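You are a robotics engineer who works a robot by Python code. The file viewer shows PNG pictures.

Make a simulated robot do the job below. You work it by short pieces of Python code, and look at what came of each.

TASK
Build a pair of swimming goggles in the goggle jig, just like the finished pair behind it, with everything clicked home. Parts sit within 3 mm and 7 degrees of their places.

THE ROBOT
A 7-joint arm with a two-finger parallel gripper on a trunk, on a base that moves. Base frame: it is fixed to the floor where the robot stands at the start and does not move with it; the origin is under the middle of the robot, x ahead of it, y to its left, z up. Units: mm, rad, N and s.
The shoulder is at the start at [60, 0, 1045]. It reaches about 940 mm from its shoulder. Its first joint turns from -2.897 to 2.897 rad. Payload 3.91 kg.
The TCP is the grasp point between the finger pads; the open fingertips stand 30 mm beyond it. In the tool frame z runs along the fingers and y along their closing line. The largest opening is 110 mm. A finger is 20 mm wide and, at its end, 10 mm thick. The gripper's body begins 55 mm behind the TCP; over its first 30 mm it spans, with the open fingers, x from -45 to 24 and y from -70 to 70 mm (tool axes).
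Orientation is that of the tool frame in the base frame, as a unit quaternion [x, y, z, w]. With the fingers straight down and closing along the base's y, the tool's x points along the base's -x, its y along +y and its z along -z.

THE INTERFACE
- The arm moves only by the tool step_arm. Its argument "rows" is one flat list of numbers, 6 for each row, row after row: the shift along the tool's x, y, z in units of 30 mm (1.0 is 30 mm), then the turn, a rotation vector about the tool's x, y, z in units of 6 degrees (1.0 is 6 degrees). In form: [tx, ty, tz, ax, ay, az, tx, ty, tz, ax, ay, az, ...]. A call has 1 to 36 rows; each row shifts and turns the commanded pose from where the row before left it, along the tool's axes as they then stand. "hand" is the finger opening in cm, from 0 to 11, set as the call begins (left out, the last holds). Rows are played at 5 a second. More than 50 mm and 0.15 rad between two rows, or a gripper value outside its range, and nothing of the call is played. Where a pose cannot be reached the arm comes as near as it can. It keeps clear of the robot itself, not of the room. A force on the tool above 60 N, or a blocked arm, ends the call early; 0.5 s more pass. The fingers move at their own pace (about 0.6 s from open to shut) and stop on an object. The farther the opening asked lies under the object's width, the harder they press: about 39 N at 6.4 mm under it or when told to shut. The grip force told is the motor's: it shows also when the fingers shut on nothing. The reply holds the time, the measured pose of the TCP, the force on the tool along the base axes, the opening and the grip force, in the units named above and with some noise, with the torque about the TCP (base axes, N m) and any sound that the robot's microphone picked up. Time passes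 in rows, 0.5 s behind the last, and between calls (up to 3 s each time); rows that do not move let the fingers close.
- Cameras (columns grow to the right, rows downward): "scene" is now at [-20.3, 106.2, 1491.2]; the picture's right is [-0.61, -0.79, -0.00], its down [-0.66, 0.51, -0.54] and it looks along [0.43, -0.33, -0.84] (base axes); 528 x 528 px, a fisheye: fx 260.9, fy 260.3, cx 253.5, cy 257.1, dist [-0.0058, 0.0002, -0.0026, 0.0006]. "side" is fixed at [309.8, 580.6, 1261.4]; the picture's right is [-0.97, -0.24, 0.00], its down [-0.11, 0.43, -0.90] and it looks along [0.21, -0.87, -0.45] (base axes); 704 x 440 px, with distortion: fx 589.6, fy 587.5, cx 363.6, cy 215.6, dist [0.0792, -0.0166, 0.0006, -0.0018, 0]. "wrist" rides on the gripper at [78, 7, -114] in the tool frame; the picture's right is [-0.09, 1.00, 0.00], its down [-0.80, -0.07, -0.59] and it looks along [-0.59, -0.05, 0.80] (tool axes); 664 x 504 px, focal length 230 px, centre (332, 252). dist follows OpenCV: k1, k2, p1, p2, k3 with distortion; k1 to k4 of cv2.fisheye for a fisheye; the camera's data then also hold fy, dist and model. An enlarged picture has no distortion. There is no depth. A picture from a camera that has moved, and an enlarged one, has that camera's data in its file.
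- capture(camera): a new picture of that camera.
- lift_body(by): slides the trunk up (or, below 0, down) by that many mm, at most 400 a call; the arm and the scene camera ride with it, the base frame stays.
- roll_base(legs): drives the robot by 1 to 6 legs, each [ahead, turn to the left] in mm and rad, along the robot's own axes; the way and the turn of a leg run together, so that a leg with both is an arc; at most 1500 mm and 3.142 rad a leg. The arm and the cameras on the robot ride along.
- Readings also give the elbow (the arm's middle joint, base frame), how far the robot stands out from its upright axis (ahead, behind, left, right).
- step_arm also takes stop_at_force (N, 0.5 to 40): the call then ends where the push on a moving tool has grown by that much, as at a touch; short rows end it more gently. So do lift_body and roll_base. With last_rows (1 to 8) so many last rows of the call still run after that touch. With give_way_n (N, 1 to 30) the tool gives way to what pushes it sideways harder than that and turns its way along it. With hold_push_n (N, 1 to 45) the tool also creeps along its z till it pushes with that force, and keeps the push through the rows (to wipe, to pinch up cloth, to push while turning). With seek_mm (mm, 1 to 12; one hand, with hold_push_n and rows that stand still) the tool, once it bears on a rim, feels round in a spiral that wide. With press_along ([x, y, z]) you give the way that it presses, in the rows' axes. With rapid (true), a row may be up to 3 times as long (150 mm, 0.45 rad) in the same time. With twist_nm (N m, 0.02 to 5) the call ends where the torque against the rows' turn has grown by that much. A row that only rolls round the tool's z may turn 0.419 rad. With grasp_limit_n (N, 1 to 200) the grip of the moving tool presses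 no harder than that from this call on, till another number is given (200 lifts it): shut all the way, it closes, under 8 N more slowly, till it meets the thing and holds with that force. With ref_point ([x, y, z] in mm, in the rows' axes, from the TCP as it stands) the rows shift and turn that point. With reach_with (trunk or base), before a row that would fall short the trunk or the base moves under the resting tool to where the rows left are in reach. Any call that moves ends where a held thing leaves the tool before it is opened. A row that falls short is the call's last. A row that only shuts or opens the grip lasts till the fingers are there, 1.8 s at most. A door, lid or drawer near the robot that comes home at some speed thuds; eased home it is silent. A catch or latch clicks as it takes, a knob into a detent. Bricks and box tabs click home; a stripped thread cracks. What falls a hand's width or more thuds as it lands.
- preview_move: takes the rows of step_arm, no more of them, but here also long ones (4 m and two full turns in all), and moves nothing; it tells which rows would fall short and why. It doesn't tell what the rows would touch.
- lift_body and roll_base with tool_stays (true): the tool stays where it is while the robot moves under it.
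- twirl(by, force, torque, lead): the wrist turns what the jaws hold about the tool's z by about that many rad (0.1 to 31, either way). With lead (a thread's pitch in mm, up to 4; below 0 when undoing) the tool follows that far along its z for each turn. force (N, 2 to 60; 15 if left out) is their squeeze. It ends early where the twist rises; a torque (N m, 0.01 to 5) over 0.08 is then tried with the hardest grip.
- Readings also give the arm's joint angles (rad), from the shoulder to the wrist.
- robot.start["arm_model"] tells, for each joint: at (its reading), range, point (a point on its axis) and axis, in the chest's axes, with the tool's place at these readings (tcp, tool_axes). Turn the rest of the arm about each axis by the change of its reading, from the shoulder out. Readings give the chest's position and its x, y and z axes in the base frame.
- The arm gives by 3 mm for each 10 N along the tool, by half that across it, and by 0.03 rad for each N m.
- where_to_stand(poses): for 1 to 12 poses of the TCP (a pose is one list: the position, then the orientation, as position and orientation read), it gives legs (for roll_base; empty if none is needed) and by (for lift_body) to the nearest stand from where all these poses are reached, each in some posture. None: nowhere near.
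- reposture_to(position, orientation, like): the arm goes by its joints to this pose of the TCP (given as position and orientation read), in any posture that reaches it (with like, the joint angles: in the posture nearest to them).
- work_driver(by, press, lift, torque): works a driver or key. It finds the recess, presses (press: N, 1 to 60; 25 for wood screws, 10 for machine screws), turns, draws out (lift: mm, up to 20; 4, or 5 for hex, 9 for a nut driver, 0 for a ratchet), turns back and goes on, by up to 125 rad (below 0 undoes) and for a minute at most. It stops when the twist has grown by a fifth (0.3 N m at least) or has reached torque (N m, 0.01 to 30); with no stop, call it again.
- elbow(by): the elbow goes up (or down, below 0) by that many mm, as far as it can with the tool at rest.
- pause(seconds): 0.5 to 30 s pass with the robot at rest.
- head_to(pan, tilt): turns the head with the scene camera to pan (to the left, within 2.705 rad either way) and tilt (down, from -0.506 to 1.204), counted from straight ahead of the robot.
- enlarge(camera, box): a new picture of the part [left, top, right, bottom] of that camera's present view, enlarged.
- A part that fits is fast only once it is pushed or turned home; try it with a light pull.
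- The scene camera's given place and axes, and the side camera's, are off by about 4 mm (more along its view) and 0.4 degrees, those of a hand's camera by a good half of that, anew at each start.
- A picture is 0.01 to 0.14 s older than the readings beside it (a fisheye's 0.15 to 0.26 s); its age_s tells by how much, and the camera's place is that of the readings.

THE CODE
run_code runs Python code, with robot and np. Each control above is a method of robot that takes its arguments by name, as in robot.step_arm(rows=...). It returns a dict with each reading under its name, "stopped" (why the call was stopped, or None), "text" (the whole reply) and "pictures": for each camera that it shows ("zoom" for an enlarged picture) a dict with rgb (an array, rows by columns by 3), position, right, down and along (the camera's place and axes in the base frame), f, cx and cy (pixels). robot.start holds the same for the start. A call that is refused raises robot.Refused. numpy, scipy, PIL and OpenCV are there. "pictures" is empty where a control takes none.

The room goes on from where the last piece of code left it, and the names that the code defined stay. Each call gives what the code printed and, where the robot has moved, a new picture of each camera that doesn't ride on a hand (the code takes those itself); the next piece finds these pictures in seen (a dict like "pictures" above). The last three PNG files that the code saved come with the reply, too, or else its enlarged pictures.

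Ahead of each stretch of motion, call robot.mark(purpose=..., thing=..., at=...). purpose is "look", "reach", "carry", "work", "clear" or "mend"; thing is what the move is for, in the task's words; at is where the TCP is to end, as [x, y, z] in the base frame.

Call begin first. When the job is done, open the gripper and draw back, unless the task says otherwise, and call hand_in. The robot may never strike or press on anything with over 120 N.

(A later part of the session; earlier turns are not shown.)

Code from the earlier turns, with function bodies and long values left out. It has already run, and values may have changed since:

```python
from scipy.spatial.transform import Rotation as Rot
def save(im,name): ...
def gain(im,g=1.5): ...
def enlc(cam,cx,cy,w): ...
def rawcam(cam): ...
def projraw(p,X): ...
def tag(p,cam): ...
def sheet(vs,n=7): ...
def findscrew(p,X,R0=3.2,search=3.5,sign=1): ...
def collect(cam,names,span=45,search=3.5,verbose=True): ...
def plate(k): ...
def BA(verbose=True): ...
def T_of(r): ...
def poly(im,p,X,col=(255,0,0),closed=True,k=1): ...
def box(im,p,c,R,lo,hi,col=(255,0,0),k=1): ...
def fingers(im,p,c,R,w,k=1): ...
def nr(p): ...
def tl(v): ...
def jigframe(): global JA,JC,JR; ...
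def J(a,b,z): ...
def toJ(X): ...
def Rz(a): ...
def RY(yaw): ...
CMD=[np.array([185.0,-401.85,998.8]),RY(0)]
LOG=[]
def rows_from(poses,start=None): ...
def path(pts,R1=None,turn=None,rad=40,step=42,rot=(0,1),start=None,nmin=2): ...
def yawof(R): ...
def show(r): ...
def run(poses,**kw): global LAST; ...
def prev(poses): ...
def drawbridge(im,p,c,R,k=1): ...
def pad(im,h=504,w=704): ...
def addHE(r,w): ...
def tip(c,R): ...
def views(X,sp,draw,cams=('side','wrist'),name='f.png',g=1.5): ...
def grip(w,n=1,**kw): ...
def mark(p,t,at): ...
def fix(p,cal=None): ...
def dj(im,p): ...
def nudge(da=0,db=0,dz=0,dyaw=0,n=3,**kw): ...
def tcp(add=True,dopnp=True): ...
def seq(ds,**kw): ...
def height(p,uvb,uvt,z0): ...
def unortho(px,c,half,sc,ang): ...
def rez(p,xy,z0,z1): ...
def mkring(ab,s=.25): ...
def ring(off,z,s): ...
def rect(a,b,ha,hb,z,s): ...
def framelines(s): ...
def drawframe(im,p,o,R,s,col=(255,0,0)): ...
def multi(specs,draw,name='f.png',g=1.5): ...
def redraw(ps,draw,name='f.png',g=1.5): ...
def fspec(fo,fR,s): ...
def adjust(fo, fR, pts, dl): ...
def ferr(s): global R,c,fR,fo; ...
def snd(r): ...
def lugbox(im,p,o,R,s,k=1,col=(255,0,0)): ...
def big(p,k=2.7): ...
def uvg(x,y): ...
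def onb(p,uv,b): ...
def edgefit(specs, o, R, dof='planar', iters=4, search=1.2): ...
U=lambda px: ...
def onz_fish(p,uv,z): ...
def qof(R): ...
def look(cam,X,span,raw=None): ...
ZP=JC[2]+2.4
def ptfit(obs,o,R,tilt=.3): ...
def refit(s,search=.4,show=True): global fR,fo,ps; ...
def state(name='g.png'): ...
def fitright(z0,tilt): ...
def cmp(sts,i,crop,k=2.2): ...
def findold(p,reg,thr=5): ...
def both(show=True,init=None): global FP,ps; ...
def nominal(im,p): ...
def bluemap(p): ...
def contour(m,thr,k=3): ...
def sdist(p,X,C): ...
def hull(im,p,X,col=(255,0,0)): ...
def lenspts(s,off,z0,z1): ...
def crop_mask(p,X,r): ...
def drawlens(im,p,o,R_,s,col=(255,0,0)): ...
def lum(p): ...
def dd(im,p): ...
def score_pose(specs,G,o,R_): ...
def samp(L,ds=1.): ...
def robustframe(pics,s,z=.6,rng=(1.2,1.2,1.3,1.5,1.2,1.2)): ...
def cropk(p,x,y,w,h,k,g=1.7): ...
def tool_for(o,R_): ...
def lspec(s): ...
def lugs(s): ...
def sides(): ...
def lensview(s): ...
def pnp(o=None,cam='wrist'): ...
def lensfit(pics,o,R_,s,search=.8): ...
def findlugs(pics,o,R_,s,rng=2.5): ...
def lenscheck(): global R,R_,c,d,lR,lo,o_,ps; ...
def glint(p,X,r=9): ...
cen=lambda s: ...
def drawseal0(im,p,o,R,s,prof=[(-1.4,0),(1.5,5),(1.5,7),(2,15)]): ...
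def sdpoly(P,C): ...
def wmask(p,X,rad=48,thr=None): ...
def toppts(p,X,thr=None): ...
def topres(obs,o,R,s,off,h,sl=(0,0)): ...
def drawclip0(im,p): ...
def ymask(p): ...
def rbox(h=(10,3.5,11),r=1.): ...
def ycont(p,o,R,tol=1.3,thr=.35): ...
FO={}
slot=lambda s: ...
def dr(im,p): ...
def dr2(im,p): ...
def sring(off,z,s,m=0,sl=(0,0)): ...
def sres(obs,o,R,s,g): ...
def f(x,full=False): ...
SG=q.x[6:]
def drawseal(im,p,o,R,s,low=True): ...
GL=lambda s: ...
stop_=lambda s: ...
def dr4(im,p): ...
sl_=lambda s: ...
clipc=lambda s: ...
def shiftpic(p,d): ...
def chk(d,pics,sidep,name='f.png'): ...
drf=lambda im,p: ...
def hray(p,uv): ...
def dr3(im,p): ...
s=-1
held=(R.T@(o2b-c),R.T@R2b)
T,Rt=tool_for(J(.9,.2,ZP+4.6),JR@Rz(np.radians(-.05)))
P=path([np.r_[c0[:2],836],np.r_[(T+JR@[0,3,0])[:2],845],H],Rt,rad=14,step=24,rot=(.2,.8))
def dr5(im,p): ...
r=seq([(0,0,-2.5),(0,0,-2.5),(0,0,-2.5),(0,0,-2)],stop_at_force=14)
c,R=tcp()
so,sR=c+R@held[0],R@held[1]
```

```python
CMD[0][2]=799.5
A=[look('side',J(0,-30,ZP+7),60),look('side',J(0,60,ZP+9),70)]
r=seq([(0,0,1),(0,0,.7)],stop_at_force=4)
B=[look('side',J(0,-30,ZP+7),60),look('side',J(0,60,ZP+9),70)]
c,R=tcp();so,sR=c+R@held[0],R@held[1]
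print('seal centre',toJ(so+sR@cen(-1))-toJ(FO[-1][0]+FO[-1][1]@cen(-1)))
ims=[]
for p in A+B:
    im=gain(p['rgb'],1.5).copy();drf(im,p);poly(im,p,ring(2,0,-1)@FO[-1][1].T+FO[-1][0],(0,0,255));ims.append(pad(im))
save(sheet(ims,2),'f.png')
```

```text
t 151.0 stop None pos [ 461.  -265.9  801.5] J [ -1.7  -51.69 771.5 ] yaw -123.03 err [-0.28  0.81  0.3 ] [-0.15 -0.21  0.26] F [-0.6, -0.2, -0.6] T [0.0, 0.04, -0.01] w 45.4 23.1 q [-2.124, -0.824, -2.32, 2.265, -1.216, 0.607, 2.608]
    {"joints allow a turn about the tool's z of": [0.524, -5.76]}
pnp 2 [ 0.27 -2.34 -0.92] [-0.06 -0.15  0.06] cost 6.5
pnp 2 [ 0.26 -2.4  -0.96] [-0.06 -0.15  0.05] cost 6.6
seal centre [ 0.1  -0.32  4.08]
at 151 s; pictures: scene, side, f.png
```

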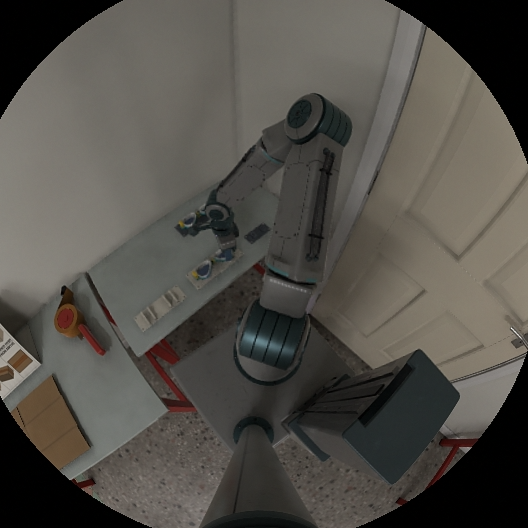

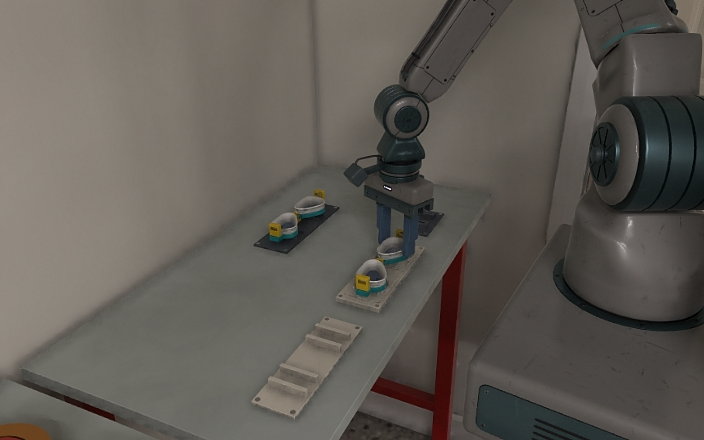

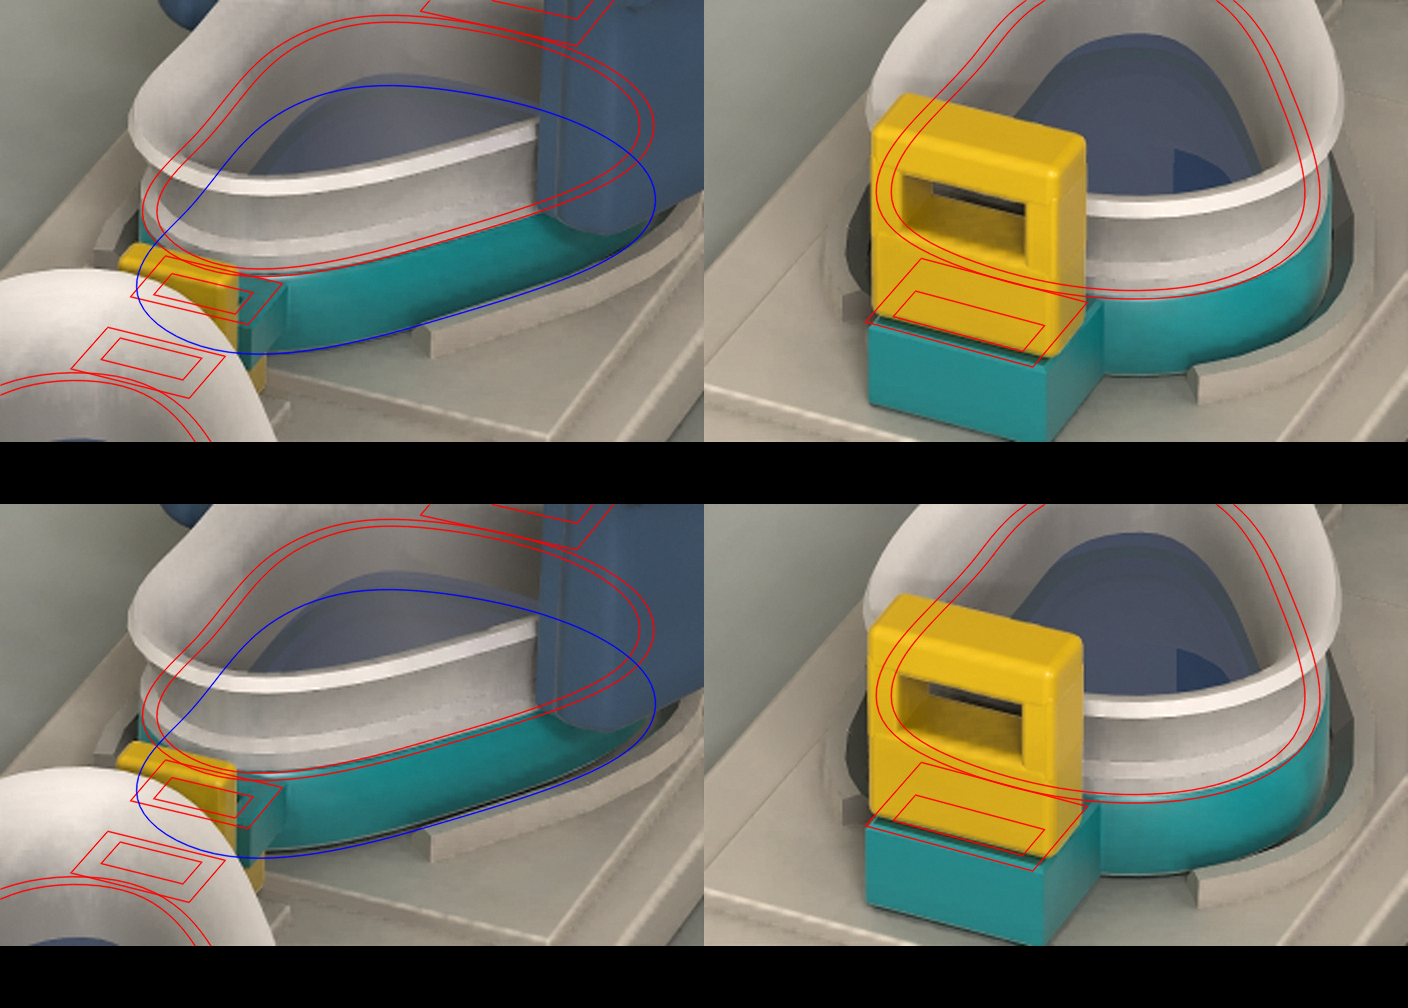

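```python
r=seq([(0,0,-1.2),(0,0,-.9)])
E=CMD[0]+[0,0,130]
mark('clear','right seal',E)
r=grip(6.4,1,grasp_limit_n=200)
P=path([E],step=30);prev(P)
r=run(P)
c,R=tcp()
def dr6(im,p):
    for t in(1,-1):
        poly(im,p,sring(2.8,20,t,SG[6])@JR.T+J(.2,0,ZP));hull(im,p,rbox((10,4,11))@JR.T+J(-.2,t*79.44,ZP+9.2),(0,0,255))
ps=multi([('side',J(0,50,ZP+12),100),('side',J(0,-45,ZP+14),100),('wrist',J(0,45,ZP+14),140),('wrist',J(0,-45,ZP+14),140)],dr6)
ps2=multi([('side',J(0,5,ZP+12),190),('side',J(210,-85,772),190),('scene',J(0,0,ZP+12),200),('scene',J(210,-90,772),200),('wrist',J(0,0,ZP+12),240),('wrist',J(210,-90,772),240)],lambda im,p:None,'g.png')
print([(l['time'],l.get('heard')) for l in LOG if l.get('heard')])
```

```text
t 151.7 stop None pos [ 462.9 -266.4  801.8] J [  0.26 -51.82 771.8 ] yaw -123.03 err [1.62 0.31 2.7 ] [-0.19 -0.36  0.26] F [0.2, 0.3, 4.0] T [0.0, -0.04, 0.02] w 45.4 22.7 q [-2.126, -0.826, -2.321, 2.265, -1.22, 0.606, 2.611]
    {"joints allow a turn about the tool's z of": [0.524, -5.76]}
t 152.2 stop None pos [ 462.4 -264.7  800.6] J [ -0.56 -50.24 770.6 ] yaw -123.03 err [1.12 2.01 1.5 ] [-0.14 -0.47  0.26] F [-0.5, -0.7, -0.4] T [-0.02, 0.01, 0.0] w 64.4 0.1 q [-2.128, -0.827, -2.325, 2.265, -1.225, 0.604, 2.615]
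    {'mean force': [0.08, 0.29, 1.67], "joints allow a turn about the tool's z of": [0.524, -5.76]}
every row is in reach
t 153.8 stop None pos [ 461.9 -266.   929.9] J [ -0.8  -51.62 899.9 ] yaw -123.03 err [0.62 0.71 0.8 ] [-0.19 -0.36  0.26] F [-0.8, 0.1, 0.6] T [0.01, 0.0, 0.01] w 64.4 0.1 q [-1.838, -0.606, -1.937, 2.243, -0.803, 0.829, 2.286]
    {"joints allow a turn about the tool's z of": [1.047, -5.585]}
pnp 6 [-0.12 -2.01  0.05] [ 0.06 -0.11 -0.06] cost 5.6
[(96.3, 'snap'), (99.8, 'snap'), (108.3, 'snap'), (119.3, 'snap'), (132.9, 'snap'), (150.3, 'snap')]
at 154 s; pictures: scene, side, f.png, g.png
```

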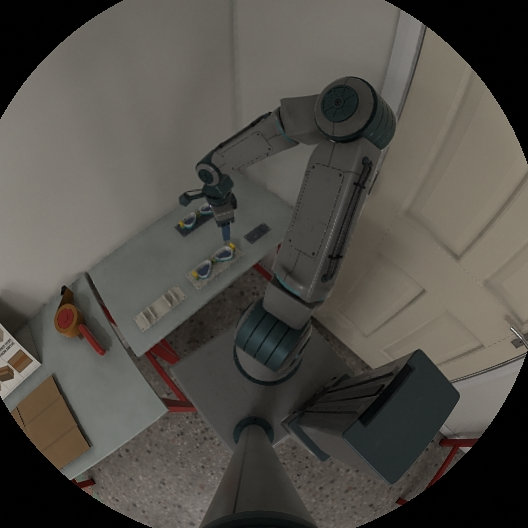

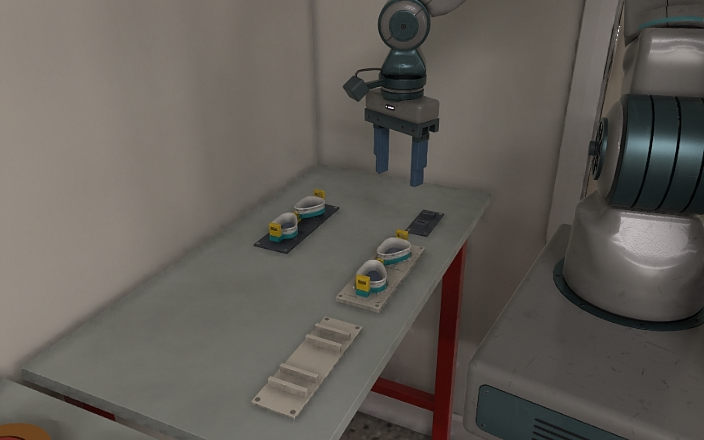

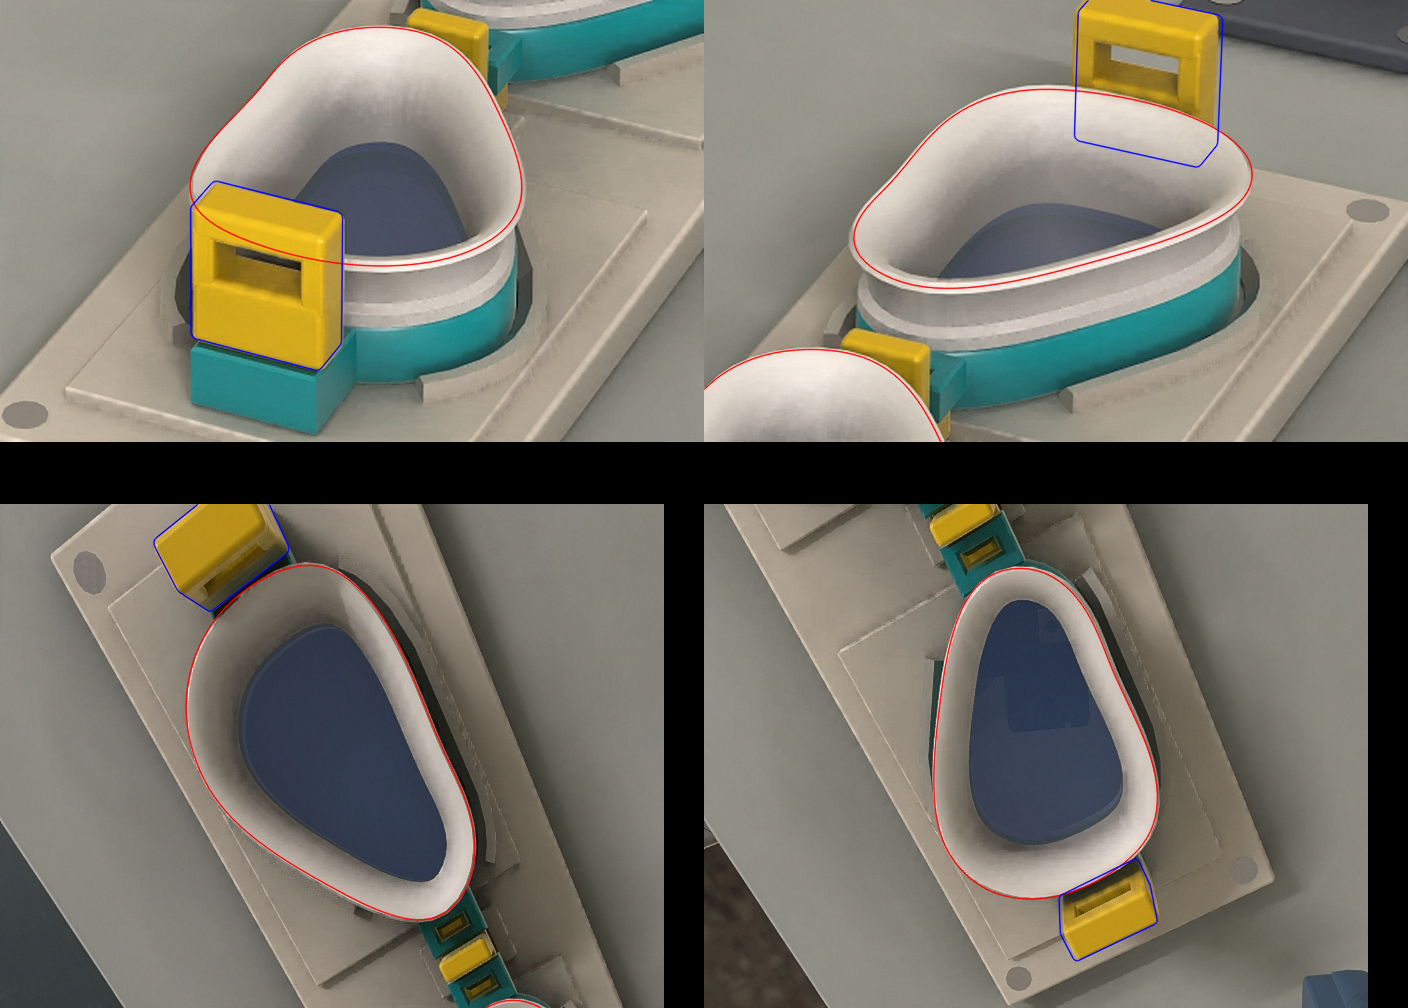

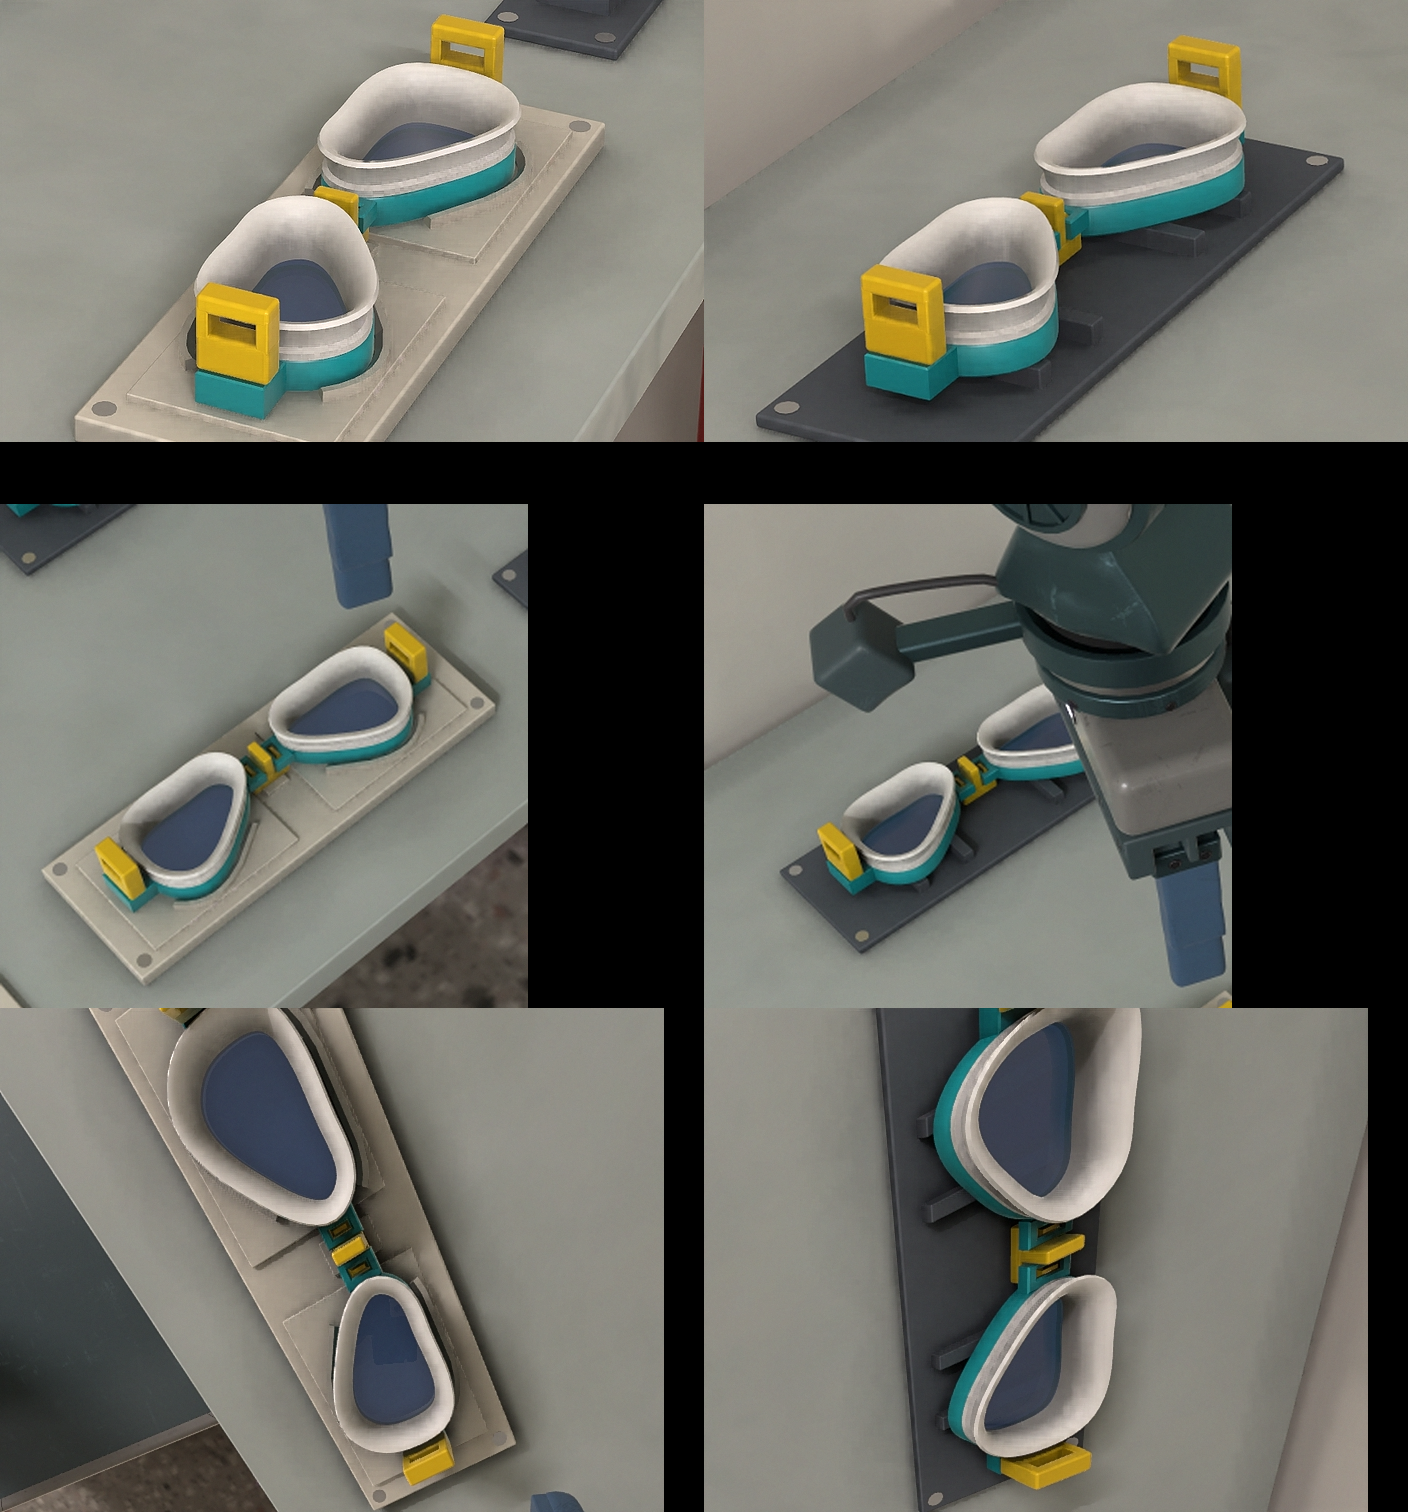

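Request:
hand_in()

```text
Handed in.
```

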